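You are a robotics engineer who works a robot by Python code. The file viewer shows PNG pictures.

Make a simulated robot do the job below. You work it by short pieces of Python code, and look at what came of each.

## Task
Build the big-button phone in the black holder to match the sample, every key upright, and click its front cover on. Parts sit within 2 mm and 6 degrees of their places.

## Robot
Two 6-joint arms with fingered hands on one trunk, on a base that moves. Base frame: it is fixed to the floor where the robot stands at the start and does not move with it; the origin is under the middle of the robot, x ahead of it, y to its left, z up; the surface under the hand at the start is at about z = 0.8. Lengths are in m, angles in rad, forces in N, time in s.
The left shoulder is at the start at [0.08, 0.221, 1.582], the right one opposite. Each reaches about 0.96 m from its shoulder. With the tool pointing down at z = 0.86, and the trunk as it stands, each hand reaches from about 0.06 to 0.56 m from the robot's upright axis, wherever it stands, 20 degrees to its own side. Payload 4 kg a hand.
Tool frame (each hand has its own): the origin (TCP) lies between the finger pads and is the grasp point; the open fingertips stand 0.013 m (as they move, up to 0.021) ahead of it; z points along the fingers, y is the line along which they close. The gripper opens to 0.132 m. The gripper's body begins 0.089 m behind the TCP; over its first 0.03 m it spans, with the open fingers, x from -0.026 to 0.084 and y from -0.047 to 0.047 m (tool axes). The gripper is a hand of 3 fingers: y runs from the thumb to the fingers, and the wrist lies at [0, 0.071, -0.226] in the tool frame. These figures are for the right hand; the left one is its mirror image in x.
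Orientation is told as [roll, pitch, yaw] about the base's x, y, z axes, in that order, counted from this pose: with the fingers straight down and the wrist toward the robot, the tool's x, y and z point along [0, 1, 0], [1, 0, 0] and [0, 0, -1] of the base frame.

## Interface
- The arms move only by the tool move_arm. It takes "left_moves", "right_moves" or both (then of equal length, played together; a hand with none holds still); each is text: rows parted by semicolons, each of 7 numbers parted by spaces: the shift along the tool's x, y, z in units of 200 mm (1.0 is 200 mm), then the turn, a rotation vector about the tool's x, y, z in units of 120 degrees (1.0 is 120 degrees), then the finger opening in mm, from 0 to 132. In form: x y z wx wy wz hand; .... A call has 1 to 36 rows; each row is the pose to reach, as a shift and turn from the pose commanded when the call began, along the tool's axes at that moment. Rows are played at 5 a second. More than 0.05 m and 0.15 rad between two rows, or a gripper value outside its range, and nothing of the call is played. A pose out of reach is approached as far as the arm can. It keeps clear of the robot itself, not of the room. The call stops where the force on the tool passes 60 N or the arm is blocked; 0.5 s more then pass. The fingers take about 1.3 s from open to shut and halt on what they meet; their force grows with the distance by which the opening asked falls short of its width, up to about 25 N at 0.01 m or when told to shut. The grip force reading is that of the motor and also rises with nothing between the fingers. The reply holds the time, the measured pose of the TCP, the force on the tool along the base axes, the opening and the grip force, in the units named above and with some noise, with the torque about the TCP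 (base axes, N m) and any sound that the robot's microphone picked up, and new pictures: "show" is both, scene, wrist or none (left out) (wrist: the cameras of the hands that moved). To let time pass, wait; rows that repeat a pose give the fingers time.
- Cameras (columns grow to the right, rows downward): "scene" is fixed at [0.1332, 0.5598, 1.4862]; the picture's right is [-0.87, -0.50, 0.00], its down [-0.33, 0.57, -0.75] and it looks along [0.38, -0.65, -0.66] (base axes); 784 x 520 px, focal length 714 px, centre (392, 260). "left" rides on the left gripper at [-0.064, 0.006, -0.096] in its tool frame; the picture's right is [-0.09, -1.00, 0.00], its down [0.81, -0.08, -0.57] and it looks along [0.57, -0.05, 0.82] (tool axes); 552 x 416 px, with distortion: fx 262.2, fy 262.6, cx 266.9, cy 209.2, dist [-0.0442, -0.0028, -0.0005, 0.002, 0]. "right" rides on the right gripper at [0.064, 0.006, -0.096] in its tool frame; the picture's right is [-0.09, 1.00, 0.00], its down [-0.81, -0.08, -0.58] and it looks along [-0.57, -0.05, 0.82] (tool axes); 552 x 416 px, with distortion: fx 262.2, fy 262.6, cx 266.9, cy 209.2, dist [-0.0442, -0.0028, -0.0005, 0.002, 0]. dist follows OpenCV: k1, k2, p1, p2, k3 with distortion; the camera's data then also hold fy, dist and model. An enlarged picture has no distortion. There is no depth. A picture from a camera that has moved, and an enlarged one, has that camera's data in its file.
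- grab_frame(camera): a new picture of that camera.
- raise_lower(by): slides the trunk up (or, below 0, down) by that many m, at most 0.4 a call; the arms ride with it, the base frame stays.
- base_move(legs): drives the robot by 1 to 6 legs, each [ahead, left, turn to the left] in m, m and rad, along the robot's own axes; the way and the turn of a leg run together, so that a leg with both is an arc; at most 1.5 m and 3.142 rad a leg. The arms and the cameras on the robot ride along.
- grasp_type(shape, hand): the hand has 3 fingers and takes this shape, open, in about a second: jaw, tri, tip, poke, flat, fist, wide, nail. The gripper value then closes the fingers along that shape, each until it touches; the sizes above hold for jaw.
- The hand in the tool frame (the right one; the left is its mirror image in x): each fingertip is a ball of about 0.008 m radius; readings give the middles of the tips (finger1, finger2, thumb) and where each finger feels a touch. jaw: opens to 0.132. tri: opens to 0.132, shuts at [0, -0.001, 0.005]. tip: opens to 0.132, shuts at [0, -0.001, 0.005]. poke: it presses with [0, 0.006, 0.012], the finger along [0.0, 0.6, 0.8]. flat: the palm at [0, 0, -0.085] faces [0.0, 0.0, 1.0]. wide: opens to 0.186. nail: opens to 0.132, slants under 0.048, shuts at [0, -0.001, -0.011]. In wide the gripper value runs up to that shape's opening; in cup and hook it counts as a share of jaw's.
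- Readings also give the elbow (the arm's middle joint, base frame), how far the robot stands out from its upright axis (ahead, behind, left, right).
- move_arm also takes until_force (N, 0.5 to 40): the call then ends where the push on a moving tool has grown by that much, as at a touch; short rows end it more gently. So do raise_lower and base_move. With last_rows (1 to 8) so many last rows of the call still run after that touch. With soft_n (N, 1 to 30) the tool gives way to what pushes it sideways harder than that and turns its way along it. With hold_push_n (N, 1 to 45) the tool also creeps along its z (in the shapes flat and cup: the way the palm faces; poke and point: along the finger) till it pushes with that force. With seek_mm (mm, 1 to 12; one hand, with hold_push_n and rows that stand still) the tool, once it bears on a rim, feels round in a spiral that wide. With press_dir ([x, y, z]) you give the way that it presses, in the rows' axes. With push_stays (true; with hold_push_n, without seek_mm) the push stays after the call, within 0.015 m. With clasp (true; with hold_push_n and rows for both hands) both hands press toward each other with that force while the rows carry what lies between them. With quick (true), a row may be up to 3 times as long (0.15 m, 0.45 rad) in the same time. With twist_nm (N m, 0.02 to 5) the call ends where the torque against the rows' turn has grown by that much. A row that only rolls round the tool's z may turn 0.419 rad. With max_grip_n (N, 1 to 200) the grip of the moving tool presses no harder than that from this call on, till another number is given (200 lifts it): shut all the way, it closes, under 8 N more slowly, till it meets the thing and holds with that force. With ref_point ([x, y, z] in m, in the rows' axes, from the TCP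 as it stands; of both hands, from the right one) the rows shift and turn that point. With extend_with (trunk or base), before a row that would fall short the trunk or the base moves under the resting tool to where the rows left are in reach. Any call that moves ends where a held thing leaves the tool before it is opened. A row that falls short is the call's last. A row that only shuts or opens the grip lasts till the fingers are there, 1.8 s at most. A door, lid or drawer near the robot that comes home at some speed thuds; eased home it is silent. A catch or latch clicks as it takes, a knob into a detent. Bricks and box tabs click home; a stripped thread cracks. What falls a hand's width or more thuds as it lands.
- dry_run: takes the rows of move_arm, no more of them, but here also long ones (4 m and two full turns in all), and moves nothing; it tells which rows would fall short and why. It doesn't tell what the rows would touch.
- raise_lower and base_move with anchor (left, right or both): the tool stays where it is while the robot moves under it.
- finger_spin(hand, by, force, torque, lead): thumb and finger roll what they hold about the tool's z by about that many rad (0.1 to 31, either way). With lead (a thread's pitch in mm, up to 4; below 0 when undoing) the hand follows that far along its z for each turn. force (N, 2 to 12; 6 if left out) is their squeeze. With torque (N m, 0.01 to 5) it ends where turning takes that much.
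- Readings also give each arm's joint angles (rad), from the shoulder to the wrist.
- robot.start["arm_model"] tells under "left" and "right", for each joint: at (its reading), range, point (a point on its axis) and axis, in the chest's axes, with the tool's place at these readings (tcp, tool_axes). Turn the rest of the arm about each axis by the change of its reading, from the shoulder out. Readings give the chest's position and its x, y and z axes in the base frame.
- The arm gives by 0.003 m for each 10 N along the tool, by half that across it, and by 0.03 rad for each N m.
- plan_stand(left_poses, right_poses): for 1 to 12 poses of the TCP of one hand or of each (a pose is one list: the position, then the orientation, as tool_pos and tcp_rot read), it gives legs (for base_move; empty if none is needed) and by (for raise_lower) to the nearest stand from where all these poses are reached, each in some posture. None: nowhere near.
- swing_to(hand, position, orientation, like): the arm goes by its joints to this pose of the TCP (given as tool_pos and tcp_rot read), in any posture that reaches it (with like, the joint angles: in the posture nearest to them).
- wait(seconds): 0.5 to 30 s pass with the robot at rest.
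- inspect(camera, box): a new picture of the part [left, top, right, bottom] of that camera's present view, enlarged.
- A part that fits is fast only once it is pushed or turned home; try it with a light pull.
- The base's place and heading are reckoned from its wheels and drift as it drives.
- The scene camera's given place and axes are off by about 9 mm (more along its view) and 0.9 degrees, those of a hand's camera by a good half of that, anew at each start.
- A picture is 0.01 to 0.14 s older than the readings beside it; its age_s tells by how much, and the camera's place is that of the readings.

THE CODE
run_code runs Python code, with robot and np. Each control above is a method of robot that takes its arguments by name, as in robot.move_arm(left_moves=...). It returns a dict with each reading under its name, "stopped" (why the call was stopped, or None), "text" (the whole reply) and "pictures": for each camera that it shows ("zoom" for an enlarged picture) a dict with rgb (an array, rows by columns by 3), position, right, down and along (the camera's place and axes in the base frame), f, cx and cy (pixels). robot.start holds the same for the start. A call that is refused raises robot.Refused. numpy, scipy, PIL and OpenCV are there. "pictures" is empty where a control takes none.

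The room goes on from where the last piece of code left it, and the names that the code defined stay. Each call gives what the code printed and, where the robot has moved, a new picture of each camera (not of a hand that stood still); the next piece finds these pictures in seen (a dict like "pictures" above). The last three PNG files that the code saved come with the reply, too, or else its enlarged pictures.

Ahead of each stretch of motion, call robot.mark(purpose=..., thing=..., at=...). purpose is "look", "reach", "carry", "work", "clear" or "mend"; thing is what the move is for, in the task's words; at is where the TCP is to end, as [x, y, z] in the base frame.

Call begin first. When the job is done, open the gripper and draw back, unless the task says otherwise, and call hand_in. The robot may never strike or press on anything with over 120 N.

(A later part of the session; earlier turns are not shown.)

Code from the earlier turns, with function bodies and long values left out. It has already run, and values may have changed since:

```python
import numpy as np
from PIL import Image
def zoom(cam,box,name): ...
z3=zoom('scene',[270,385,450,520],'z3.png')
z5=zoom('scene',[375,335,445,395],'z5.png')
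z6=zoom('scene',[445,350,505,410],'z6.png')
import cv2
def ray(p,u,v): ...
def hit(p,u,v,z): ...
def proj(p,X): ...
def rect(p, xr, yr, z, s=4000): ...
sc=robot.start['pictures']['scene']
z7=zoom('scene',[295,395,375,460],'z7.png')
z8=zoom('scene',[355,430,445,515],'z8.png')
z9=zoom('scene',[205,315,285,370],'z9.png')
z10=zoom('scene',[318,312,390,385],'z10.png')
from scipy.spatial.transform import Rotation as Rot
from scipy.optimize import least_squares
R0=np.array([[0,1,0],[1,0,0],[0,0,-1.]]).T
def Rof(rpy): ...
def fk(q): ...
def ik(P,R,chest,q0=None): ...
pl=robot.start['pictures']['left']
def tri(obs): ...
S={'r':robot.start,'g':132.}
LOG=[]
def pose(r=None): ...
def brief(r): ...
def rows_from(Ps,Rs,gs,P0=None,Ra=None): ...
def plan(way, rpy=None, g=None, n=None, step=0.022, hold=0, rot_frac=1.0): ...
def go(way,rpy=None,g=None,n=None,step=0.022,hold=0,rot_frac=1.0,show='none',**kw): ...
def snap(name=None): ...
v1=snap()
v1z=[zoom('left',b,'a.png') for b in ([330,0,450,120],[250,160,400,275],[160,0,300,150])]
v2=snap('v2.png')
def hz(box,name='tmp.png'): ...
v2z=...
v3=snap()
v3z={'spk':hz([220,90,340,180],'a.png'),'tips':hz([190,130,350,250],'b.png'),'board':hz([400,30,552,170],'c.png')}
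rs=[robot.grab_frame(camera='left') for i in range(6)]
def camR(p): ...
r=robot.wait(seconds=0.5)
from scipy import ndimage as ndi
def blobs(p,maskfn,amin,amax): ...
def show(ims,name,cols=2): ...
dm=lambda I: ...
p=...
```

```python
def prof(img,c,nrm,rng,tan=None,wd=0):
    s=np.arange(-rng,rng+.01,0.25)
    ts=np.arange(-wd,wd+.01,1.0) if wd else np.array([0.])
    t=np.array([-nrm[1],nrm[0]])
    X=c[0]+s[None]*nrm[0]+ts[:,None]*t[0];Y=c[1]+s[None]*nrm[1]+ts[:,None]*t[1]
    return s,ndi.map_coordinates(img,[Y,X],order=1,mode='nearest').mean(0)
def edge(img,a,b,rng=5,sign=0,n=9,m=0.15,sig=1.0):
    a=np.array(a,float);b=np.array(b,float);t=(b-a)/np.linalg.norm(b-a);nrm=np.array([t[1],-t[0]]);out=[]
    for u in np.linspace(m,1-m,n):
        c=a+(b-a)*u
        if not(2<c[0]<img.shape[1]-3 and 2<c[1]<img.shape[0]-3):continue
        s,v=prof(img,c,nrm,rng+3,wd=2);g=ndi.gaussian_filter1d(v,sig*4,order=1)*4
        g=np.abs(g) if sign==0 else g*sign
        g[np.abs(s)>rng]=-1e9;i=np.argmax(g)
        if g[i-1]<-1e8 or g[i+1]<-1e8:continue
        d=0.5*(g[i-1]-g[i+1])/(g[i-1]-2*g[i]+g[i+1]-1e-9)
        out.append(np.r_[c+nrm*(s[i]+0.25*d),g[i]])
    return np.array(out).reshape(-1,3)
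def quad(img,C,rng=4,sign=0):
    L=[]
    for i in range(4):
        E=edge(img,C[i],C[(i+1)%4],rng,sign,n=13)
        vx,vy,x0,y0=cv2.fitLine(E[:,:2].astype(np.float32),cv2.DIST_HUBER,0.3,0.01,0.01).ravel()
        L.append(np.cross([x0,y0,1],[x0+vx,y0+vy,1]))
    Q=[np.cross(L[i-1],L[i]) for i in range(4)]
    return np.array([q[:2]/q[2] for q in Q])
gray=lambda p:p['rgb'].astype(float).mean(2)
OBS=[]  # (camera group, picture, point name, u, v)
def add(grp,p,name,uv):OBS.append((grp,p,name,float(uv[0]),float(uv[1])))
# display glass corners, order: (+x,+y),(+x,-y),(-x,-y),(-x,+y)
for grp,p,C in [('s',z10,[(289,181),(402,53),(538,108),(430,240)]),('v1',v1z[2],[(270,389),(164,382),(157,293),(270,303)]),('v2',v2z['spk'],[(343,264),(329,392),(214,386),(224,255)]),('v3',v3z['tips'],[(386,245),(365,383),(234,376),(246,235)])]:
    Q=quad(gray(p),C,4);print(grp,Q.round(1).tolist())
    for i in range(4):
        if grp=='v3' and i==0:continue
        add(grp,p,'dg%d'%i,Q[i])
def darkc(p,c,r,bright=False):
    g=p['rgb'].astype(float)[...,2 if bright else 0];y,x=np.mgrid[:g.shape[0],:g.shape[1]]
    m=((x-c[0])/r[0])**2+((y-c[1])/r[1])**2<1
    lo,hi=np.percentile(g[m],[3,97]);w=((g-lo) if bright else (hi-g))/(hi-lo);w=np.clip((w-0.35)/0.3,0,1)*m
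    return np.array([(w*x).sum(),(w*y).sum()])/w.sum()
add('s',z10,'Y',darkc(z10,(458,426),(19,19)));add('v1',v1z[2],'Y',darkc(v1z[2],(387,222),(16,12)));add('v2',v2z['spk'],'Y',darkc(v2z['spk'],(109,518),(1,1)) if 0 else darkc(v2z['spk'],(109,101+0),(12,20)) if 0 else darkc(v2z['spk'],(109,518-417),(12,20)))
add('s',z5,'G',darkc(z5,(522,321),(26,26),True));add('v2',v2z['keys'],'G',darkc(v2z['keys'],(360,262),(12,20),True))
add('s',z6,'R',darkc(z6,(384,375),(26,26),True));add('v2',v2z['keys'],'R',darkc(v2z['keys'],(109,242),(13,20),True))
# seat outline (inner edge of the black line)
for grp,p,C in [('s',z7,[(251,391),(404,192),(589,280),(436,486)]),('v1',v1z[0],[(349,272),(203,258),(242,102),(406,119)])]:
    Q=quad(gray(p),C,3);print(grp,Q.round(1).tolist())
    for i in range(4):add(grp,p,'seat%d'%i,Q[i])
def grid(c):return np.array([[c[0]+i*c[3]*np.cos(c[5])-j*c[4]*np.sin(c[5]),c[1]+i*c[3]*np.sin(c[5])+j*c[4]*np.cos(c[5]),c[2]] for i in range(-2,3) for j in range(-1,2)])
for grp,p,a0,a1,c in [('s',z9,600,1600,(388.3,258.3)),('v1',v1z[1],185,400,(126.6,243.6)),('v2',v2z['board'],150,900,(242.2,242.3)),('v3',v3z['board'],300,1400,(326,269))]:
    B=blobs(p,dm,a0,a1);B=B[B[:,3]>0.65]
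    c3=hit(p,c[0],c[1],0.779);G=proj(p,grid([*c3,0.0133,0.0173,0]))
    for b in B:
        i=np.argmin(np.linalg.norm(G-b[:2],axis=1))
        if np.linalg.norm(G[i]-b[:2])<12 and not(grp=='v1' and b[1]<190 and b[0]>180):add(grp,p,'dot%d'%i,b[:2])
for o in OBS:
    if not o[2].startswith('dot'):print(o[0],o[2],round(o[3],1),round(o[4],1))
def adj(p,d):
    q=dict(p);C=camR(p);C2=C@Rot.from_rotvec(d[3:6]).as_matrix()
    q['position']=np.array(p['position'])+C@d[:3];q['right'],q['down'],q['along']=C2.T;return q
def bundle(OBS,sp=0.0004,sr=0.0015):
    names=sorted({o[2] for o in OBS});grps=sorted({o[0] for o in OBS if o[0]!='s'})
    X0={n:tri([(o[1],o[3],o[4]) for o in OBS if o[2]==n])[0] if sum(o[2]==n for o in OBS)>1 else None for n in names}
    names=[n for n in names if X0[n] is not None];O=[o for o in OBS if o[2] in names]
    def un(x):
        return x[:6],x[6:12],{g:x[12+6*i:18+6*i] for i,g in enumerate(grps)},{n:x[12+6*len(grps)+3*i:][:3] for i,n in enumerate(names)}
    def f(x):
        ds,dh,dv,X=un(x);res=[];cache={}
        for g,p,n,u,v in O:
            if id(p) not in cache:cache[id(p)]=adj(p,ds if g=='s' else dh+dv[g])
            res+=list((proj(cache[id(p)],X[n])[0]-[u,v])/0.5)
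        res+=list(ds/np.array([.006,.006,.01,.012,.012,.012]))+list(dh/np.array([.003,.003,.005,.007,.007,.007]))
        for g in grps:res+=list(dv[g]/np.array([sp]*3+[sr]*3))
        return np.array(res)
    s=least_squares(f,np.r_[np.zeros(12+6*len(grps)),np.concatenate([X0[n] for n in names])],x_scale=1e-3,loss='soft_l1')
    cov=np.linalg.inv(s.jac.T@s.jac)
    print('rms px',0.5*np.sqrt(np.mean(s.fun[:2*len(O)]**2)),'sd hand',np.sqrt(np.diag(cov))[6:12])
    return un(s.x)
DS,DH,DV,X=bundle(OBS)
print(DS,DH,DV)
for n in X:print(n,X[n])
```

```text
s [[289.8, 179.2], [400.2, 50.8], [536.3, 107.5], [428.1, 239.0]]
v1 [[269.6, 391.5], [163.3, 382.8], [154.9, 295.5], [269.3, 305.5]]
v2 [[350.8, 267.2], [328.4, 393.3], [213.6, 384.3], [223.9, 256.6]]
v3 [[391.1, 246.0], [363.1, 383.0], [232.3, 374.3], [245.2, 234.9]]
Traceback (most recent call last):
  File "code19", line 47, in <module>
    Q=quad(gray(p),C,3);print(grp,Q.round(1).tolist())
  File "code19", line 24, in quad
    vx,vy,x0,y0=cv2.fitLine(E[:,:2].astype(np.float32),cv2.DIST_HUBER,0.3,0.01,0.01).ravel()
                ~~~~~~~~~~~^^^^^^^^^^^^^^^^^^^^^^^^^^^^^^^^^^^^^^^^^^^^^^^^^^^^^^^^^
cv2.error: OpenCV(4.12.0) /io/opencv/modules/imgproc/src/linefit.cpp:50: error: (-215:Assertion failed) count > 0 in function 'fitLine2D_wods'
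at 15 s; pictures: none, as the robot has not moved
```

```python
def quad(img,C,rng=4,inside=1):
    C=np.array(C,float);cen=C.mean(0);L=[]
    for i in range(4):
        a,b=C[i],C[(i+1)%4];t=b-a;nrm=np.array([t[1],-t[0]]);sg=inside*np.sign(nrm@(cen-a))
        E=edge(img,a,b,rng,sg,n=13)
        vx,vy,x0,y0=cv2.fitLine(E[:,:2].astype(np.float32),cv2.DIST_HUBER,0.3,0.01,0.01).ravel()
        L.append(np.cross([x0,y0,1],[x0+vx,y0+vy,1]))
    Q=[np.cross(L[i-1],L[i]) for i in range(4)]
    return np.array([q[:2]/q[2] for q in Q])
OBS=[]
for grp,p,C in [('s',z10,[(289,181),(402,53),(538,108),(430,240)]),('v1',v1z[2],[(270,389),(164,382),(157,293),(270,303)]),('v2',v2z['spk'],[(343,264),(329,392),(214,386),(224,255)]),('v3',v3z['tips'],[(386,245),(365,383),(234,376),(246,235)])]:
    Q=quad(gray(p),C,5);print(grp,Q.round(1).tolist())
    for i in range(4):
        if grp=='v3' and i<2:continue
        add(grp,p,'dg%d'%i,Q[i])
add('s',z10,'Y',darkc(z10,(458,426),(19,19)));add('v1',v1z[2],'Y',darkc(v1z[2],(387,222),(16,12)));add('v2',v2z['spk'],'Y',darkc(v2z['spk'],(109,101),(12,20)))
add('s',z5,'G',darkc(z5,(522,321),(26,26),True));add('v2',v2z['keys'],'G',darkc(v2z['keys'],(360,262),(12,20),True))
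add('s',z6,'R',darkc(z6,(384,375),(26,26),True));add('v2',v2z['keys'],'R',darkc(v2z['keys'],(109,242),(13,20),True))
for grp,p,C in [('s',z7,[(251,391),(404,192),(589,280),(436,486)]),('v1',v1z[0],[(349,272),(203,258),(242,102),(406,119)])]:
    Q=quad(gray(p),C,7);print(grp,Q.round(1).tolist())
    for i in range(4):add(grp,p,'seat%d'%i,Q[i])
def grid(c):return np.array([[c[0]+i*c[3]*np.cos(c[5])-j*c[4]*np.sin(c[5]),c[1]+i*c[3]*np.sin(c[5])+j*c[4]*np.cos(c[5]),c[2]] for i in range(-2,3) for j in range(-1,2)])
for grp,p,a0,a1,c in [('s',z9,600,1600,(388.3,258.3)),('v1',v1z[1],185,400,(126.6,243.6)),('v2',v2z['board'],150,900,(242.2,242.3)),('v3',v3z['board'],300,1400,(326,269))]:
    B=blobs(p,dm,a0,a1);B=B[B[:,3]>0.65]
    c3=hit(p,c[0],c[1],0.779);G=proj(p,grid([*c3,0.0133,0.0173,0]))
    for b in B:
        i=np.argmin(np.linalg.norm(G-b[:2],axis=1))
        if np.linalg.norm(G[i]-b[:2])<12 and not(grp=='v1' and b[1]<190 and b[0]>180):add(grp,p,'dot%d'%i,b[:2])
for o in OBS:
    if o[2] in 'YGR':print(o[0],o[2],round(o[3],1),round(o[4],1))
def adj(p,d):
    q=dict(p);C=camR(p);C2=C@Rot.from_rotvec(d[3:6]).as_matrix()
    q['position']=np.array(p['position'])+C@d[:3];q['right'],q['down'],q['along']=C2.T;return q
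def bundle(OBS,sp=0.0004,sr=0.0015):
    names=sorted({o[2] for o in OBS});grps=sorted({o[0] for o in OBS if o[0]!='s'})
    X0={n:tri([(o[1],o[3],o[4]) for o in OBS if o[2]==n])[0] if sum(o[2]==n for o in OBS)>1 else None for n in names}
    names=[n for n in names if X0[n] is not None];O=[o for o in OBS if o[2] in names]
    def un(x):
        return x[:6],x[6:12],{g:x[12+6*i:18+6*i] for i,g in enumerate(grps)},{n:x[12+6*len(grps)+3*i:][:3] for i,n in enumerate(names)}
    def f(x):
        ds,dh,dv,X=un(x);res=[];cache={}
        for g,p,n,u,v in O:
            if id(p) not in cache:cache[id(p)]=adj(p,ds if g=='s' else dh+dv[g])
            res+=list((proj(cache[id(p)],X[n])[0]-[u,v])/0.5)
        res+=list(ds/np.array([.006,.006,.01,.012,.012,.012]))+list(dh/np.array([.003,.003,.005,.007,.007,.007]))
        for g in grps:res+=list(dv[g]/np.array([sp]*3+[sr]*3))
        return np.array(res)
    s=least_squares(f,np.r_[np.zeros(12+6*len(grps)),np.concatenate([X0[n] for n in names])],x_scale=1e-3,loss='soft_l1')
    cov=np.linalg.inv(s.jac.T@s.jac)
    print('rms px',0.5*np.sqrt(np.mean(s.fun[:2*len(O)]**2)),'sd hand',np.sqrt(np.diag(cov))[6:12])
    for k,o in enumerate(O):
        if np.abs(s.fun[2*k:2*k+2]).max()>2.5:print('  out',o[0],o[2],0.5*s.fun[2*k:2*k+2])
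    return un(s.x)
DS,DH,DV,X=bundle(OBS)
print(DS,DH,DV)
for n in X:print(n,X[n])
```

```text
s [[289.8, 179.2], [400.2, 50.8], [536.3, 107.5], [428.1, 239.0]]
v1 [[269.6, 391.5], [163.3, 382.8], [154.9, 295.5], [269.3, 305.5]]
v2 [[336.3, 266.0], [335.4, 393.9], [213.6, 384.3], [223.9, 256.6]]
v3 [[391.4, 246.0], [362.9, 383.0], [232.3, 374.3], [245.2, 234.9]]
s [[246.3, 390.3], [402.8, 188.2], [589.0, 278.6], [436.2, 486.8]]
v1 [[348.6, 272.0], [195.2, 256.8], [239.0, 101.1], [406.5, 119.5]]
s Y 458.0 425.8
v1 Y 387.0 221.4
v2 Y 109.4 100.9
s G 521.4 321.5
v2 G 359.8 263.2
s R 383.0 374.6
v2 R 108.9 242.1
rms px 1.1943567895576712 sd hand [0.0008 0.0025 0.0034 0.0027 0.0041 0.0052]
  out v1 dg1 [-1.4049  0.136 ]
  out v2 dg0 [1.4046 0.1082]
  out v2 dg1 [-13.5884  -0.0431]
[ 0.0022 -0.0093  0.0019  0.0098 -0.0073  0.006 ] [-0.0008 -0.0016  0.0001 -0.0062 -0.0021  0.0021] {'v1': array([-0.    , -0.0001,  0.0002,  0.0001, -0.0002,  0.0005]), 'v2': array([ 0.    , -0.    , -0.0004, -0.0001,  0.0003, -0.0011]), 'v3': array([-0.    ,  0.0001,  0.0001, -0.0002, -0.0002,  0.0005])}
G [0.3968 0.0318 0.8057]
R [0.3298 0.0317 0.8057]
Y [0.4637 0.0694 0.8058]
dg0 [0.5233 0.0323 0.8025]
dg1 [ 0.5247 -0.0075  0.8002]
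dg2 [ 0.4936 -0.0063  0.8019]
dg3 [0.4935 0.0321 0.8021]
dot0 [0.5998 0.0849 0.8033]
dot1 [0.5998 0.102  0.8033]
dot10 [0.6389 0.102  0.8033]
dot11 [0.6389 0.119  0.8033]
dot12 [0.6519 0.0849 0.8033]
dot13 [0.6519 0.1019 0.8033]
dot3 [0.6128 0.0849 0.8033]
dot4 [0.6128 0.102  0.8033]
dot5 [0.6128 0.119  0.8033]
dot6 [0.6258 0.0849 0.8032]
dot7 [0.6258 0.102  0.8033]
dot8 [0.6258 0.119  0.8033]
dot9 [0.6388 0.0849 0.8033]
seat0 [0.4511 0.1883 0.8112]
seat1 [0.4512 0.1484 0.811 ]
seat2 [0.4193 0.1484 0.8111]
seat3 [0.4192 0.1883 0.8113]
at 15 s; pictures: none, as the robot has not moved
```

```python
OBS=[o for o in OBS if not(o[0]=='v2' and o[2] in('dg0','dg1'))]
DS,DH,DV,X=bundle(OBS);print(DS,DH)
p=v3z['tips'];P,R=p['tcp']
tips=np.array(S['r']['left_fingertips'])
print(proj(adj(p,DH),P+tips@R.T),proj(p,P+tips@R.T))
I=p['rgb'].astype(float);ch=I[...,2]-I[...,0]
def ballfit(p,c,r,angs,img=None):
    I=p['rgb'].astype(float);out=[]
    for a in np.radians(angs):
        n=np.array([np.cos(a),np.sin(a)]);G=0
        for k in range(3):
            s,v=prof(I[...,k],np.array(c)+r*n,n,9,wd=1);G=G+(ndi.gaussian_filter1d(v,4,order=1))**2
        G[np.abs(s)>6]=0;out.append(np.array(c)+n*(r+s[np.argmax(G)]))
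    out=np.array(out);D=np.array([ray(p,u,v)[1] for u,v in out])
    def f(x):
        d=ray(p,x[0],x[1])[1];return (np.arccos(D@d)-x[2]/p['f'])*p['f']
    s=least_squares(f,[c[0],c[1],r],loss='soft_l1',f_scale=0.5)
    return s.x,out,s.fun
im=p['rgb'].copy();BALL=[]
for c,r,an in [((138,119),62,range(-85,70,8)),((140,262),54,range(-85,70,8)),((410,211),60,range(130,290,8))]:
    x,o,res=ballfit(p,c,r,an);print(x,'dist for r=8',0.008/np.sin(x[2]/p['f']),np.abs(res).mean());BALL.append(x)
    for u,v in o:cv2.circle(im,(int(round(u)),int(round(v))),1,(255,0,0),-1)
print('nominal dist',np.linalg.norm(P+tips@R.T-p['position'],axis=1))
Image.fromarray(cv2.resize(im,None,fx=2,fy=2)).save('a.png')
```

```text
rms px 0.08752356536862224 sd hand [0.0008 0.0025 0.0034 0.0027 0.004  0.0052]
[ 0.0018 -0.0073  0.0006  0.0121 -0.0068  0.0059] [-0.0011 -0.0018 -0.0002 -0.0076 -0.0009  0.0026]
[[131.2291 145.9693]
 [140.9006 302.4434]
 [423.3267 260.1712]] [[121.8457 137.6028]
 [132.0049 295.9361]
 [414.5416 253.7358]]
[140.9295 117.6739  56.8097] dist for r=8 0.12647134168850568 0.6193963670076774
[138.3258 261.149   54.0145] dist for r=8 0.1330075037121467 0.3275356052407447
[414.5999 217.4222  63.3365] dist for r=8 0.1134569291332548 1.0194013834810183
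nominal dist [0.113  0.1264 0.1211]
at 15 s; pictures: a.png
```

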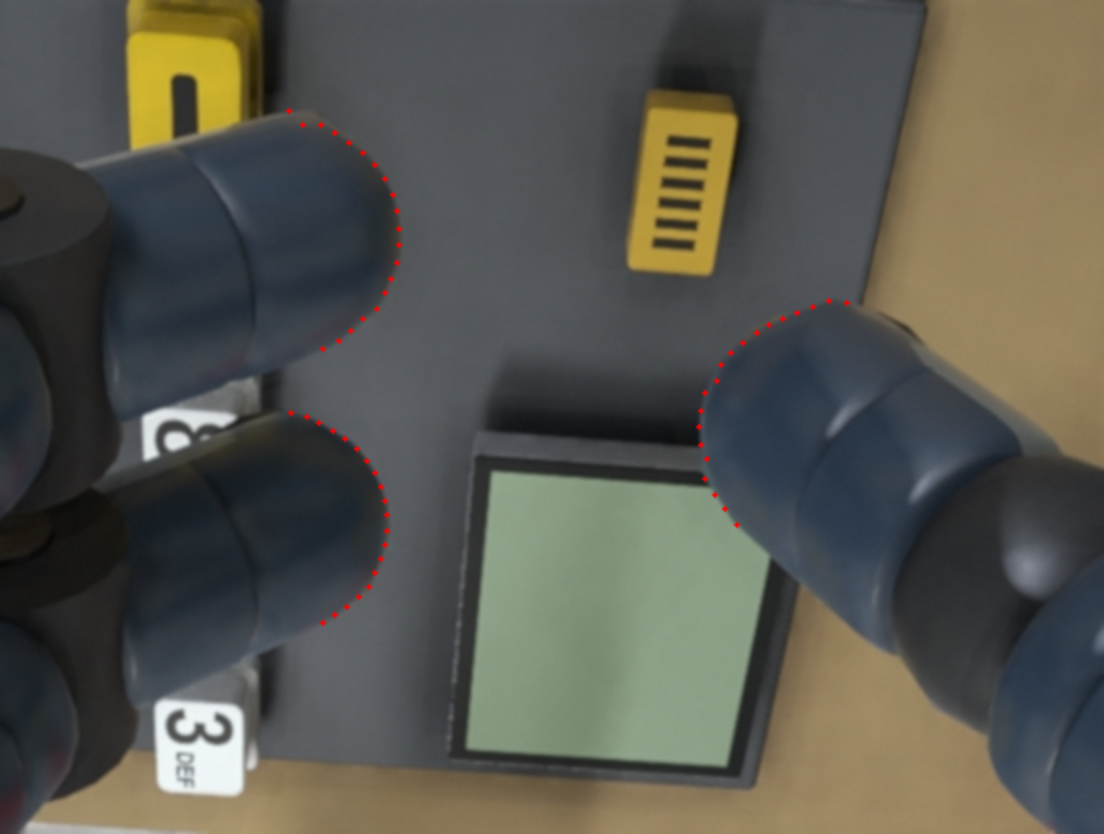

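```python
p=v3z['tips'];P,R=p['tcp']
ez=camR(p).T@np.array([0,0,1.])  # world up in camera axes
for dz in [0,0.004,0.006,0.008,0.010]:
    d=DH.copy();d[:3]+=ez*dz
    print(dz,(np.array(BALL)[:,:2]-proj(adj(p,d),P+tips@R.T)).round(1).tolist())
# work in the frame of the bundle fit (heights shift all together once the touch is known)
def H(p,g=None):return adj(p,DH+(DV[g] if g else 0))
def Sc(p):return adj(p,DS)
def box_fit(views,x0,free,edges,iters=3,rng=5,verbose=True):
    # edges(x) -> list of (view index, A, B, channel, inside sign point or None)
    x=np.array(x0,float)
    for it in range(iters):
        M=[]
        for k,(vi,A,B,chn,sg) in enumerate(edges(x)):
            p=views[vi];a,b=proj(p,np.array([A,B]));E=edge(chn(p),a,b,rng if it==0 else max(2.5,rng/2),sg,n=9);M.append(E)
        def f(y):
            xx=x.copy();xx[free]=y;res=[]
            for (vi,A,B,chn,sg),E in zip(edges(xx),M):
                a,b=proj(views[vi],np.array([A,B]));t=(b-a)/np.linalg.norm(b-a)
                res+=list((E[:,:2]-a)@np.array([t[1],-t[0]]))
            return np.array(res)
        s=least_squares(f,x[free],x_scale=1e-3,loss='soft_l1',f_scale=0.5);x[free]=s.x
    if verbose:print('n',len(s.fun),'mad',np.median(np.abs(s.fun)).round(2),'rms',np.sqrt(np.mean(s.fun**2)).round(2))
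    return x
def corners(cx,cy,z,lx,ly,yaw=0):
    c,s=np.cos(yaw),np.sin(yaw)
    return np.array([[cx+c*a*lx/2-s*b*ly/2,cy+s*a*lx/2+c*b*ly/2,z] for a,b in [(1,1),(1,-1),(-1,-1),(-1,1)]])
def draw(p,polys,sc=1,col=(255,0,0)):
    im=cv2.resize(p['rgb'],None,fx=sc,fy=sc,interpolation=cv2.INTER_CUBIC) if sc!=1 else p['rgb'].copy()
    for Q in polys:
        uv=((proj(p,np.array(Q))+0.5)*sc-0.5)*16
        cv2.polylines(im,[uv.round().astype(np.int32)],True,col,1,cv2.LINE_AA,4)
    return im
pS=Sc(z10);p3=H(v3z['spk'],'v3');p2=H(v2z['spk'],'v2');p1=H(v1z[2],'v1')
print('spk top',[tri([(pS,*a),(p3,*b)]) for a,b in [((219,344),(354,260)),((270,286),(337,367)),((307,303),(279,363)),((258,362),(291,256))]])
print('mat corner',tri([(pS,118,374),(p3,476,185),(p2,388,64),(p1,403,406)]))
print('disp top',tri([(pS,431,249),(H(v3z['tips'],'v3'),238,228)]),tri([(pS,551,105),(H(v3z['tips'],'v3'),225,379)]))
print('disp bottom',tri([(pS,431,266),(H(v3z['tips'],'v3'),238,216)]))
for k in ['G','R','Y','dg2','dot7','seat0','seat2']:print(k,X[k])
def crop(p,c,r,sc):
    q=dict(p);x0,y0=int(c[0]-r),int(c[1]-r);x0=max(x0,0);y0=max(y0,0)
    q['rgb']=cv2.resize(p['rgb'][y0:y0+2*r,x0:x0+2*r],None,fx=sc,fy=sc,interpolation=cv2.INTER_CUBIC)
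    q['f']=p['f']*sc;q['cx']=(p['cx']-x0+.5)*sc-.5;q['cy']=(p['cy']-y0+.5)*sc-.5;return q
kc=[crop(Sc(z5),(522,345),80,4),crop(Sc(z5),(188,430),80,4),crop(H(v2z['keys'],'v2'),(478,127),53,6),crop(p1,(270,208),53,6)]
show(kc,'a.png')
```

```text
0 [[9.7, -28.3], [-2.6, -41.3], [-8.7, -42.7]]
0.004 [[5.9, -13.6], [-5.7, -24.3], [-4.5, -26.1]]
0.006 [[4.1, -6.5], [-7.2, -16.2], [-2.4, -18.1]]
0.008 [[2.4, 0.3], [-8.6, -8.2], [-0.4, -10.3]]
0.01 [[0.7, 7.0], [-10.0, -0.4], [1.5, -2.7]]
spk top [(array([0.5127, 0.0719, 0.8021]), [array([-0.4, -0.1]), array([-0.3,  0.5])]), (array([0.513 , 0.0552, 0.8011]), [array([-0.7,  0.2]), array([-0.6,  0.9])]), (array([0.5046, 0.0555, 0.8016]), [array([ 0.1, -0.4]), array([ 0.1, -0.1])]), (array([0.5042, 0.0718, 0.8021]), [array([ 0.4, -0.6]), array([ 0.5, -0.5])])]
mat corner (array([0.5286, 0.0815, 0.7948]), [array([-0.2, -1. ]), array([-0.9, -1.9]), array([-1.4, -1.7]), array([-1.4,  1.2])])
disp top (array([0.4919, 0.0335, 0.8021]), [array([ 0.2, -0.6]), array([ 0.1, -0.3])]) (array([ 0.492 , -0.0089,  0.8012]), [array([-0.2,  0.2]), array([0. , 0.5])])
disp bottom (array([0.4918, 0.0339, 0.798 ]), [array([ 0.4, -0.8]), array([ 0.2, -0.5])])
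G [0.3967 0.0318 0.8057]
R [0.3296 0.0317 0.8056]
Y [0.4637 0.0694 0.8058]
dg2 [ 0.4935 -0.0063  0.8021]
dot7 [0.6259 0.1021 0.8035]
seat0 [0.4511 0.1885 0.811 ]
seat2 [0.4192 0.1485 0.8109]
at 15 s; pictures: a.png
```

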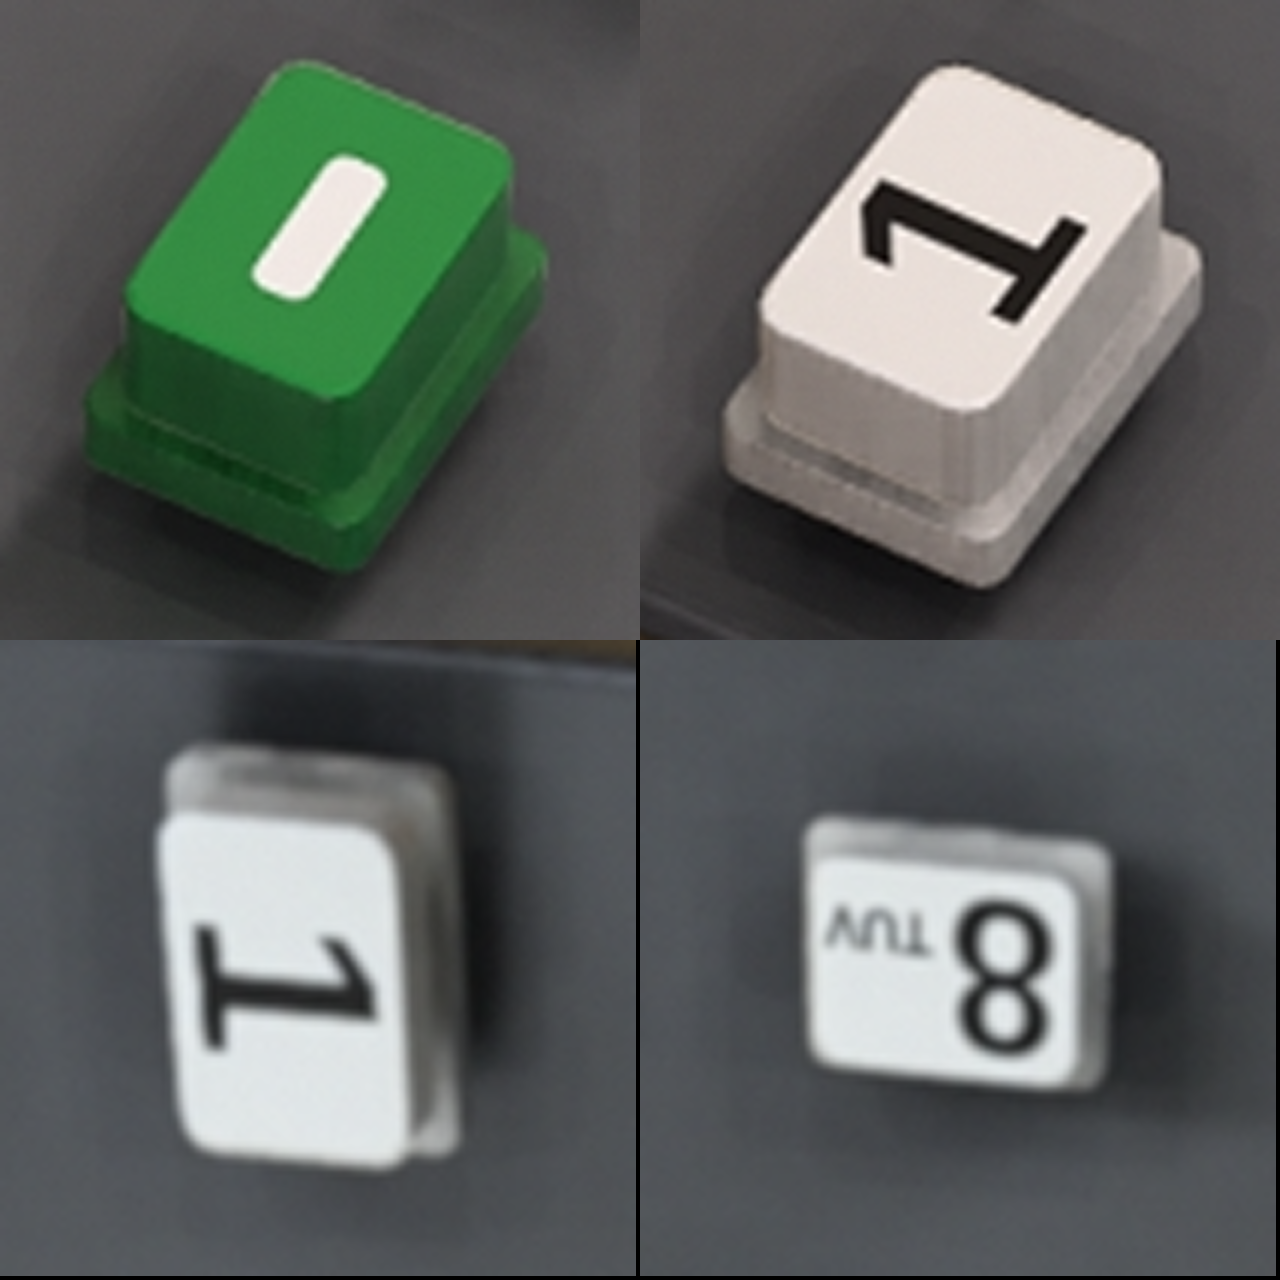

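```python
def topfit(p,C,z,chn=gray,rng=4,inside=1,m=None):
    Q=quad(chn(p),C,rng,inside);W=np.array([hit(p,u,v,z) for u,v in Q])
    c=W.mean(0);e=[np.linalg.norm(W[i]-W[(i+1)%4])*1e3 for i in range(4)]
    return c,np.round(e,2),W
p=Sc(z5)
C=proj(p,corners(0.4302,0.0692,0.8057,0.009,0.013));print(C)
c,e,W=topfit(p,C,0.8057,rng=8);print('key1 top',c,e)
k=kc[1]
def zline(p,uv,axis,val):
    o,d=ray(p,*uv);return o+d*(val-o[axis])/d[axis]
# near (+y) end and -x side of key 1: heights from where the edges lie
yt=c[1]+0.0065;xt=c[0]-0.0045
print('body foot',zline(k,(850-640,466),1,yt),zline(k,(1090-640,358),0,xt))
for w in [0.0008,0.001,0.0012]:
    print(w,'flange top',zline(k,(850-640,489),1,yt+w),zline(k,(1100-640,413),0,xt-w),'bottom',zline(k,(850-640,533),1,yt+w),zline(k,(1100-640,457),0,xt-w))
pb=Sc(z9)
for z in [0.8055,0.806,0.8065]:
    c,e,W=topfit(pb,[(73,281),(320,41),(700,216),(462,469)],z,rng=5);print('board outer',z,c,e)
pc=crop(pb,(388,258),100,5);p7=Sc(z7)
show([pc,crop(p7,(270,255),100,5),crop(p7,(590,270),100,5),crop(Sc(z8),(390,350),100,5)],'a.png')
```

```text
[[137.6876 426.8227]
 [184.2847 364.8208]
 [238.8453 389.123 ]
 [192.5945 451.6083]]
key1 top [0.4302 0.0694 0.8057] [13.7   9.65 13.71  9.73]
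body foot [0.4311 0.0759 0.7995] [0.4257 0.0681 0.8004]
0.0008 flange top [0.4306 0.0767 0.7994] [0.4249 0.0688 0.7986] bottom [0.4306 0.0767 0.7969] [0.4249 0.0688 0.7962]
0.001 flange top [0.4305 0.0769 0.7997] [0.4247 0.0691 0.7991] bottom [0.4305 0.0769 0.7972] [0.4247 0.0692 0.7967]
0.0012 flange top [0.4303 0.0771 0.8   ] [0.4245 0.0695 0.7996] bottom [0.4304 0.0771 0.7975] [0.4245 0.0695 0.7972]
board outer 0.8055 [0.6255 0.1018 0.8055] [52.62 68.92 52.66 68.89]
board outer 0.806 [0.6251 0.1021 0.806 ] [52.58 68.87 52.62 68.84]
board outer 0.8065 [0.6247 0.1024 0.8065] [52.54 68.82 52.59 68.79]
at 15 s; pictures: a.png
```

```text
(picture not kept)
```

```python
DZ=0.009
DH0=DH.copy();DS0=DS.copy()
DH=DH0.copy();DH[:3]+=ez*DZ
DS=DS0.copy();DS[:3]+=camR(sc).T@np.array([0,0,DZ])
p7=Sc(z7);ZF=0.811+DZ
bl=lambda p:p['rgb'].astype(float)[...,2]
C=[(225,277),(279,219),(309,232),(256,291)]
k=crop(p7,(270,255),100,5)
W=np.array([hit(k,u-966,v,ZF) for u,v in [(1243,636),(1508,304),(1657,380),(1400,712)]]);print('spk seat',W.mean(0),W)
p8=Sc(z8)
print('bay',hit(crop(p7,(590,270),100,5),800,1472-966,ZF),hit(p8,500,141,ZF),hit(p8,190,6,ZF))
pz3=Sc(z3)
for z in [0.8245,0.8255,0.8265]:
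    print('rim corner',z,hit(p7,108,366,z),hit(p7,331,74,z),hit(p8,539,124,z),hit(p8,381,379,z))
TC=np.array([-0.0637,0.0066,-0.0954])
RTC=Rot.from_matrix([pose(robot.start)[1].T@camR(pl),v3['tcp'][1].T@camR(v3)]).mean().as_matrix()
def tcp_of(p):
    U,_,Vt=np.linalg.svd(camR(p)@RTC.T);R=U@Vt
    return np.array(p['position'])-R@TC,R
def pose(r=None):
    if r is not None:return np.array(r['left_tool_pos']),Rof(r['left_tcp_rot'])
    return tcp_of(robot.grab_frame(camera='left')['pictures']['left'])
def rpy(R):
    e=Rot.from_matrix(R@R0.T@Rot.from_euler('z',np.pi).as_matrix()).as_rotvec();return e
def Rd(rx=0,ry=0,rz=0):return Rot.from_rotvec([rx,ry,rz]).as_matrix()@Rof([0,0,np.pi])
_Rof=Rof
def Rof(a):
    a=np.array(a);return a if a.shape==(3,3) else Rot.from_euler('xyz',a).as_matrix()@R0
def where():
    P,R=pose();print('  cam-tcp',P,'tilt',rpy(R));return P,R
where()
SPK=np.array([0.5086,0.0636,0.8018+DZ])
r=go([(SPK[0],SPK[1],0.85),(SPK[0],SPK[1],0.832)],Rd(),20,n=5);where()
v4=hz([200,130,360,250],'a.png')
```

```text
spk seat [0.4616 0.1682 0.82  ] [[0.4643 0.1748 0.82  ]
 [0.4642 0.1615 0.82  ]
 [0.459  0.1616 0.82  ]
 [0.4589 0.1748 0.82  ]]
bay [0.4124 0.1431 0.82  ] [0.3467 0.1429 0.82  ] [0.4111 0.1457 0.82  ]
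rim corner 0.8245 [0.4682 0.1972 0.8245] [0.4696 0.1393 0.8245] [0.3409 0.1389 0.8245] [0.3403 0.1978 0.8245]
rim corner 0.8255 [0.4677 0.1977 0.8255] [0.4691 0.14   0.8255] [0.3406 0.1395 0.8255] [0.34   0.1983 0.8255]
rim corner 0.8265 [0.4672 0.1983 0.8265] [0.4686 0.1406 0.8265] [0.3403 0.1402 0.8265] [0.3396 0.1989 0.8265]
  cam-tcp [0.4963 0.0672 0.8615] tilt [-0.0002 -0.0009  0.0017]
t 16.0 stop None pos [0.5102, 0.0623, 0.8313] rot [0.001, 0.001, -3.141] F [-0.5, -0.7, 0.0] w 0.0207 gf 0.1 q [-0.417, 0.031, 0.0, 1.475, -0.347, -0.88, -2.587] chest 1.4916
  cam-tcp [0.5087 0.0632 0.8319] tilt [0.0003 0.0003 0.0021]
at 16 s; pictures: scene, left, a.png
```

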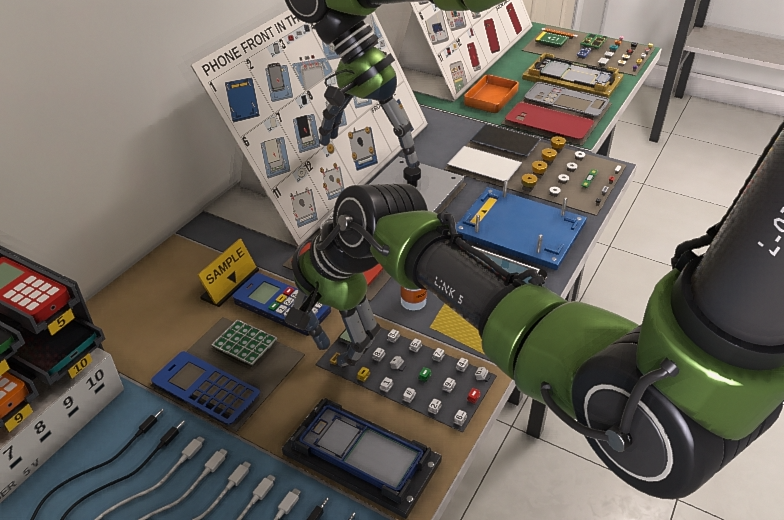

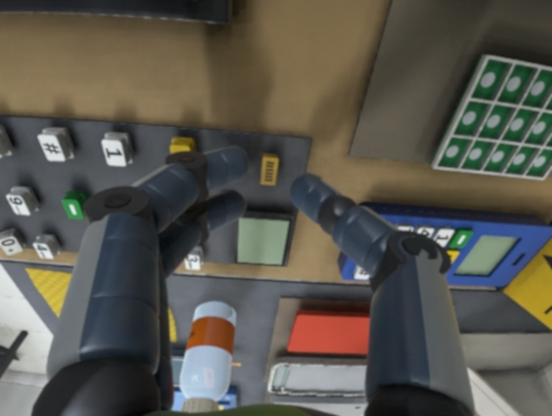

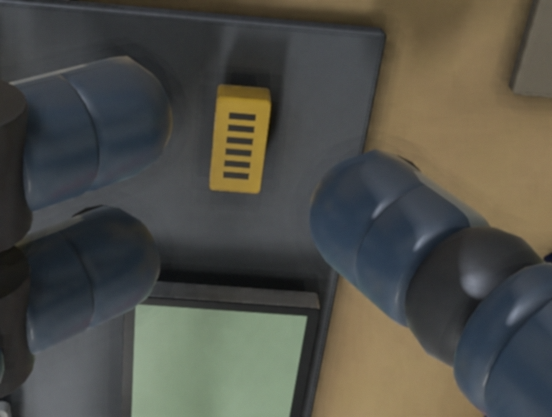

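```python
yel=lambda p:p['rgb'].astype(float)[...,0]-p['rgb'].astype(float)[...,2]
p=H(v4)
W=np.array([hit(p,u,v,SPK[2]) for u,v in [(271,98),(260,194),(208,190),(217,94)]]);print(W,W.mean(0))
print('bars',hit(p,239,146,SPK[2]),hit(H(v3z['spk']),315.5,311.5,SPK[2]))
P,R=pose()
r=go([(SPK[0],SPK[1],0.810)],Rd(),20,n=11,until_force=2.0);where()
print(r['text'])
v5=hz([200,130,360,250],'a.png');s5=zoom('scene',[305,320,385,385],'b.png')
```

```text
[[0.5122 0.0726 0.8108]
 [0.5124 0.0559 0.8108]
 [0.504  0.0559 0.8108]
 [0.5041 0.0725 0.8108]] [0.5082 0.0642 0.8108]
bars [0.5082 0.0642 0.8108] [0.5086 0.0641 0.8108]
t 18.1 stop stopped in row 8 (left hand): the force on the tool changed by as much as was asked; the commanded pose now lies on the row's line, as far along as the tool got pos [0.51, 0.0646, 0.8181] rot [0.002, 0.001, -3.141] F [-1.1, -0.8, 0.9] w 0.021 gf 0.0 q [-0.417, 0.04, 0.0, 1.428, -0.36, -0.841, -2.569] chest 1.4916
  cam-tcp [0.5104 0.0632 0.8174] tilt [-0.0005 -0.002   0.0013]
t: 18.1
left_tool_pos: [0.51, 0.0646, 0.8181]
left_tcp_rot: [0.002, 0.001, -3.141]
left_wrist_force: [-1.1, -0.8, 0.9]
left_torque: [0.03, -0.03, -0.01]
left_grip_width: 0.021
left_gripper_force: 0.0
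left_shape: tip
left_fingertips: [[-0.0113, 0.0177, 0.0048], [0.0123, 0.018, 0.0053], [0.0, -0.019, 0.0037]]
left_touch: [-, -, [-0.0007, -0.0198, 0.0148]]
left_joint angles: [-0.417, 0.04, 0.0, 1.428, -0.36, -0.841, -2.569]
left_elbow: [0.1295, 0.1998, 1.1183]
right_tool_pos: [0.6395, -0.2354, 0.9215]
right_tcp_rot: [0.0, 0.004, 0.001]
right_wrist_force: [0.7, -0.2, 0.7]
right_torque: [0.01, -0.01, 0.01]
right_grip_width: 0.132
right_gripper_force: 0.1
right_shape: jaw
right_fingertips: [[0.0121, 0.0737, 0.0051], [-0.0122, 0.0735, 0.0048], [-0.0006, -0.075, 0.0034]]
right_joint angles: [0.023, 0.84, 0.0, 0.49, -0.016, -2.026, -0.024]
right_elbow: [0.3838, -0.2306, 1.267]
left joints allow a turn about the tool's z of: [0.175, -5.76]
trunk travel left (down, up): [-0.743, 0.097]
robot x, y, heading: [0.0012, -0.0035, -0.001]
stands out: [0.766, 0.29, 0.315, 0.295]
chest position: [0.005, -0.0001, 1.4916]
chest axes: [[1.0, 0.0, -0.0031], [0.0, 1.0, 0.0003], [0.0031, -0.0003, 1.0]]
stopped in row 8 (left hand): the force on the tool changed by as much as was asked; the commanded pose now lies on the row's line, as far along as the tool got
at 18 s; pictures: scene, left, a.png, b.png
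```

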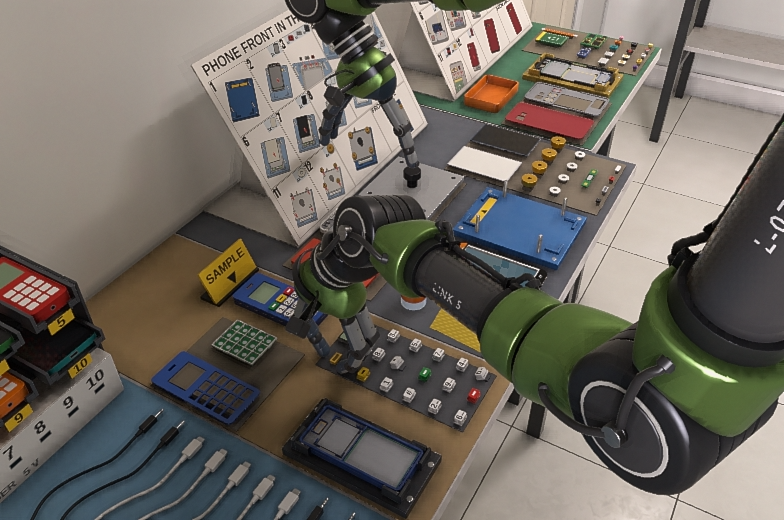

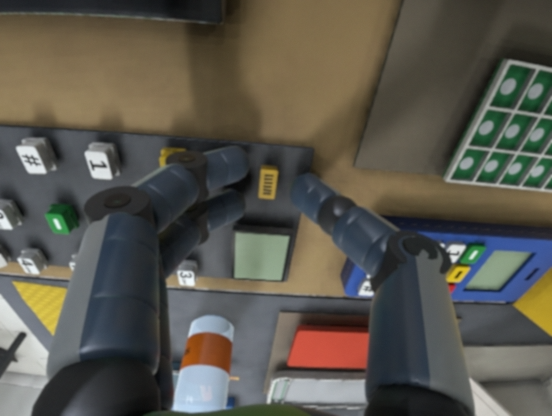

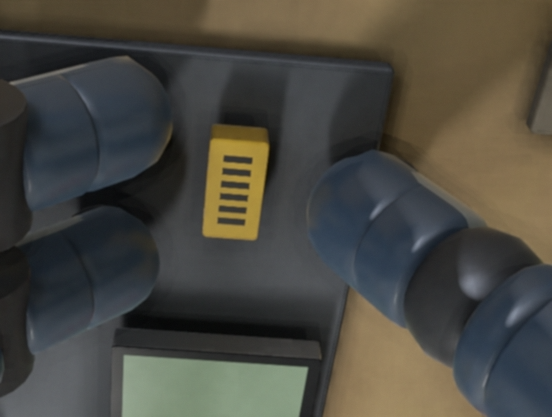

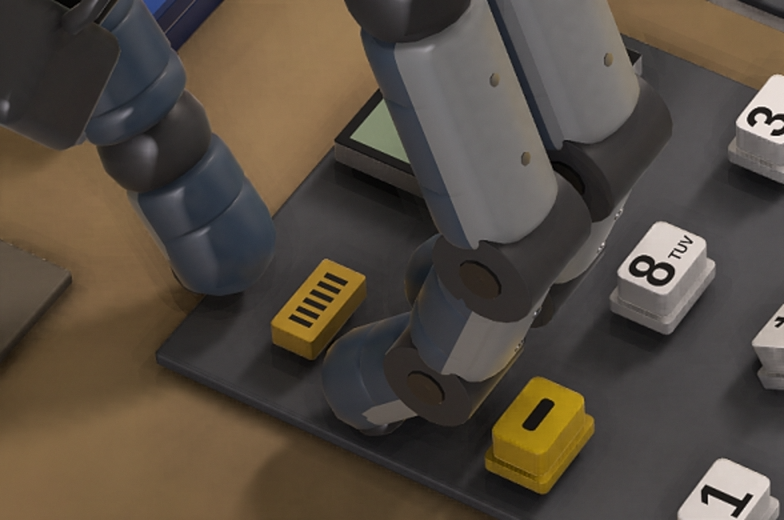

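```python
p=H(v5);ps=Sc(s5);P,R=tcp_of(v5)
print('spk',tri([(p,235,190),(ps,319,299)]))
s6=zoom('scene',[308,325,368,375],'c.png');ps=Sc(s6)
im=ps['rgb'].copy()
tips=np.array(S['r']['left_fingertips']);Tw=P+tips@R.T
print('reported',Tw);print(proj(ps,Tw),proj(p,Tw))
th=np.linspace(0,2*np.pi,40)
def circ(p,c,r):
    d=c-p['position'];d/=np.linalg.norm(d);a=np.cross(d,[0,0,1]);a/=np.linalg.norm(a);b=np.cross(d,a)
    return c+r*(np.cos(th)[:,None]*a+np.sin(th)[:,None]*b)
Image.fromarray(draw(ps,[circ(ps,c,0.008) for c in Tw],2)).save('a.png')
Image.fromarray(draw(p,[circ(p,c,0.008) for c in Tw],2)).save('b.png')
```

```text
spk (array([0.5091, 0.0637, 0.8102]), [array([-1. ,  3.1]), array([-1.9,  2. ])])
reported [[0.4927 0.0744 0.8126]
 [0.4924 0.0508 0.8121]
 [0.5294 0.0632 0.8138]]
[[430.1576 434.6564]
 [537.0366 310.7655]
 [231.0363 255.8832]] [[118.2482 122.685 ]
 [113.6779 265.8678]
 [377.375  220.4299]]
at 18 s; pictures: c.png, a.png, b.png
```

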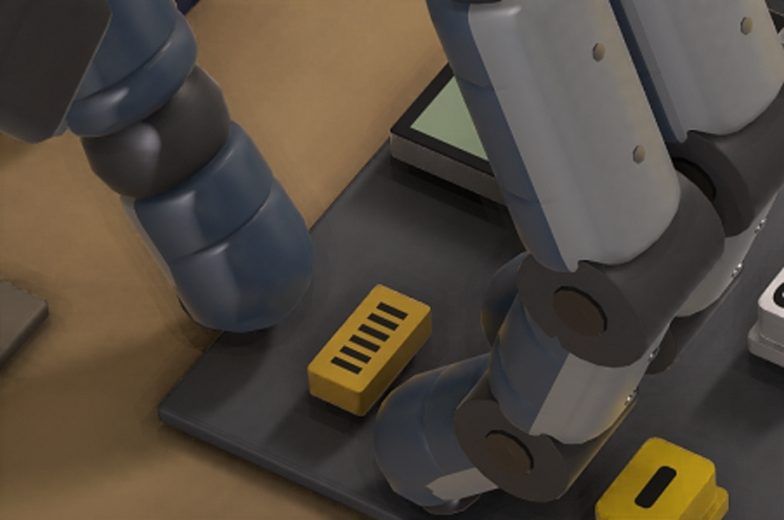

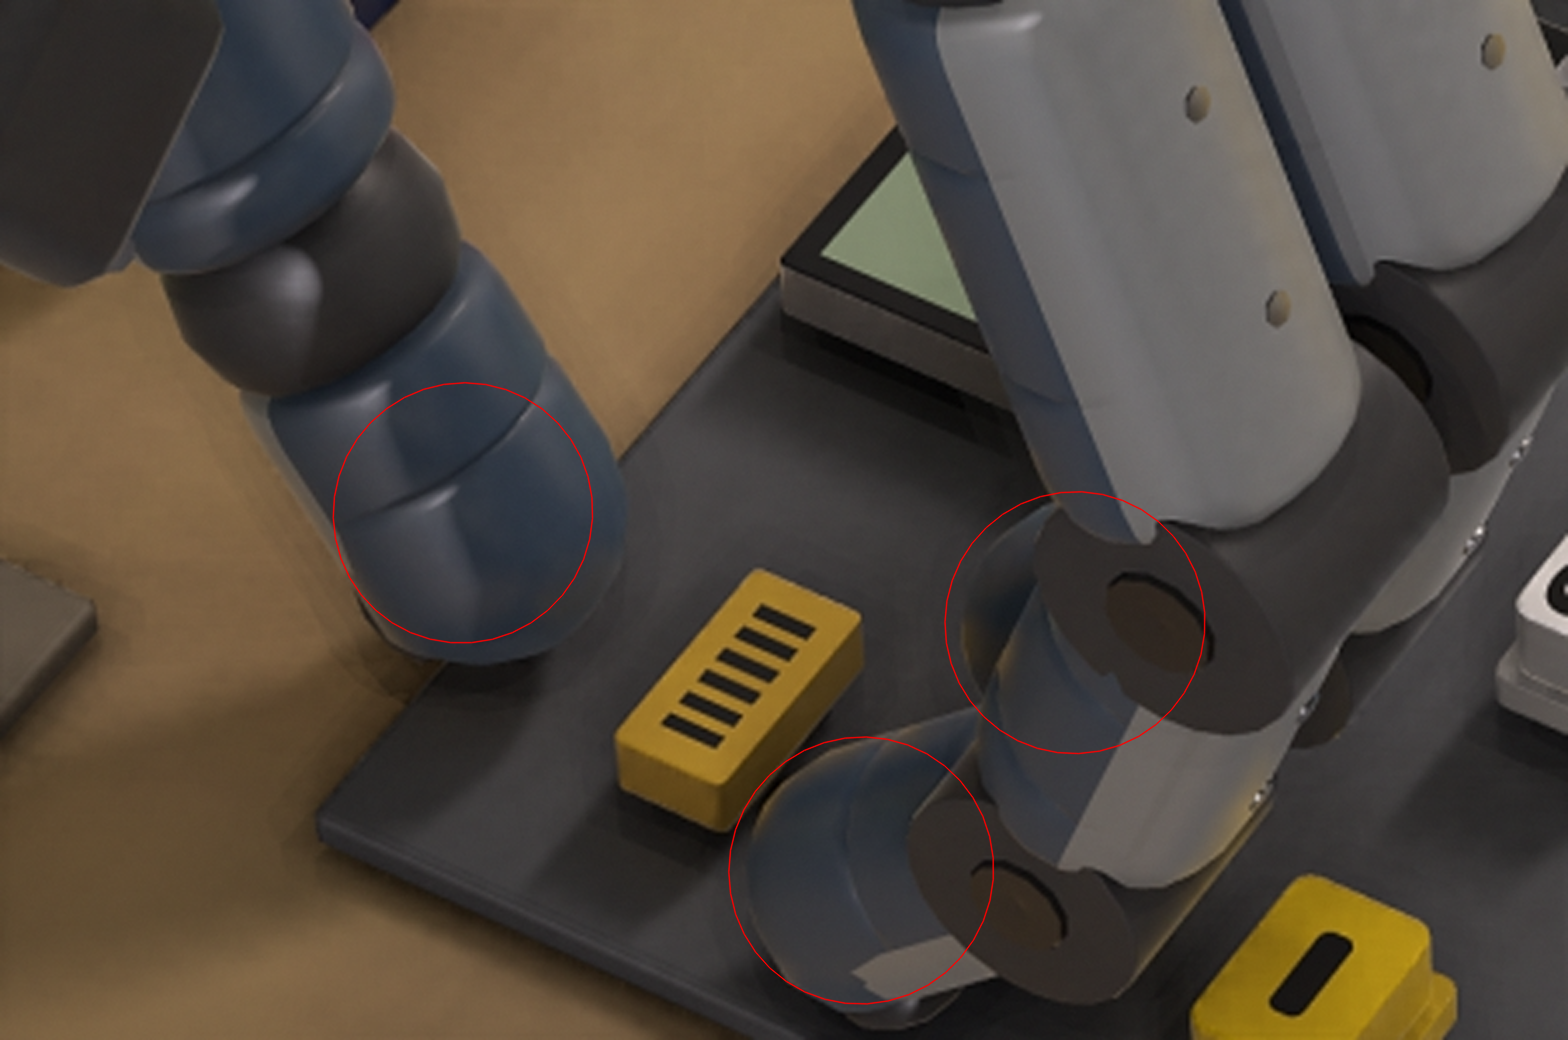

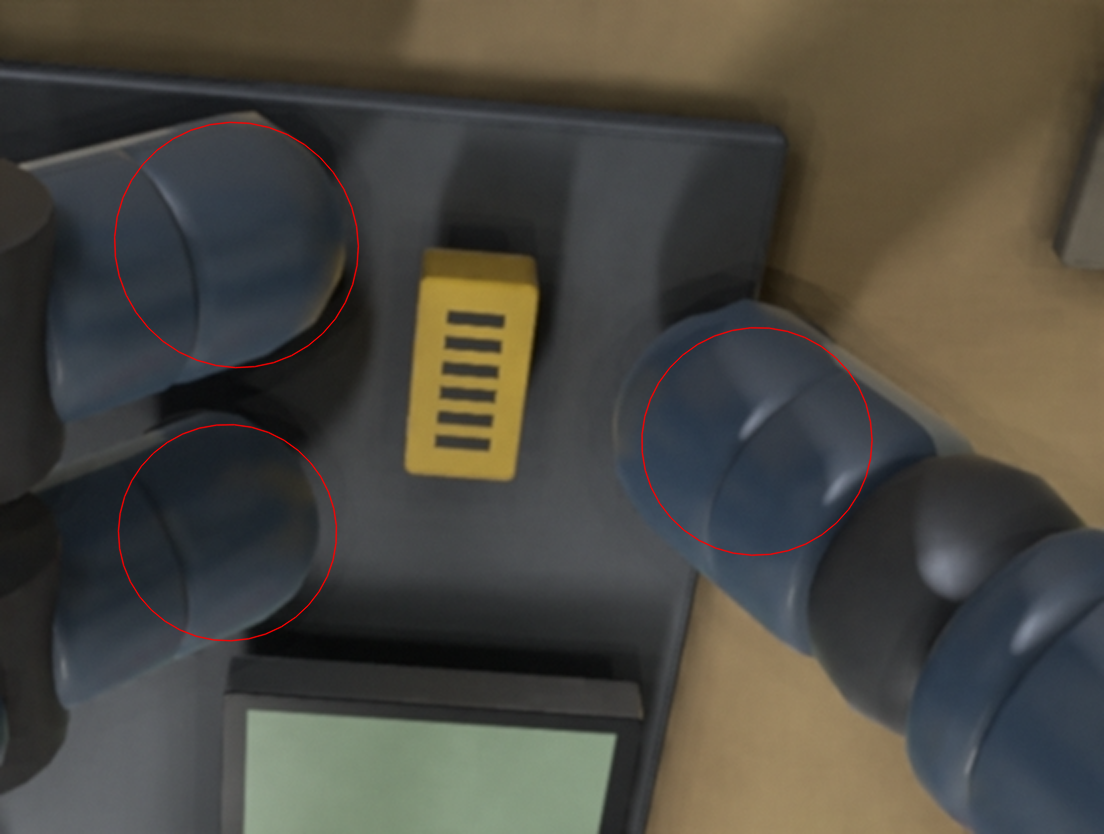

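```python
def rel(ds,gs,show='none',rots=None,**kw):
    # shifts in base axes from the commanded pose, optional turns (base axes rotvec)
    P,R=pose();rots=rots if rots is not None else [np.zeros(3)]*len(ds)
    rows=rows_from([P+np.array(d) for d in ds],[Rot.from_rotvec(w).as_matrix()@R for w in rots],gs,P,R)
    r=robot.move_arm(left_moves=rows,show=show,**kw);S['r']=r;S['g']=gs[-1];LOG.append(r);brief(r)
    print('  tips',r['left_fingertips'],'touch',r.get('left_touch'),[ (k,v) for k,v in r.items() if 'sound' in k or 'hear' in k]);return r
r=rel([(0,0,0.0012),(0,0,0.0012)],[14,0],max_grip_n=4);where()
v6=hz([200,130,360,250],'a.png');s6=zoom('scene',[308,325,368,375],'b.png')
```

```text
t 20.1 stop None pos [0.511, 0.0634, 0.8201] rot [0.002, 0.003, -3.141] F [0.1, 0.8, 2.4] w 0.0007 gf 4.5 q [-0.415, 0.038, 0.0, 1.435, -0.356, -0.846, -2.574] chest 1.4917
  tips [[-0.0117, 0.0062, 0.0048], [0.0118, 0.0081, 0.005], [0.0003, -0.0064, 0.0021]] touch [[-0.0089, 0.0045, 0.01], [0.0066, 0.0064, 0.0102], [-0.0003, -0.0029, 0.01]] []
  cam-tcp [0.5096 0.0629 0.8217] tilt [-0.0007 -0.0025  0.0013]
at 20 s; pictures: scene, left, a.png, b.png
```

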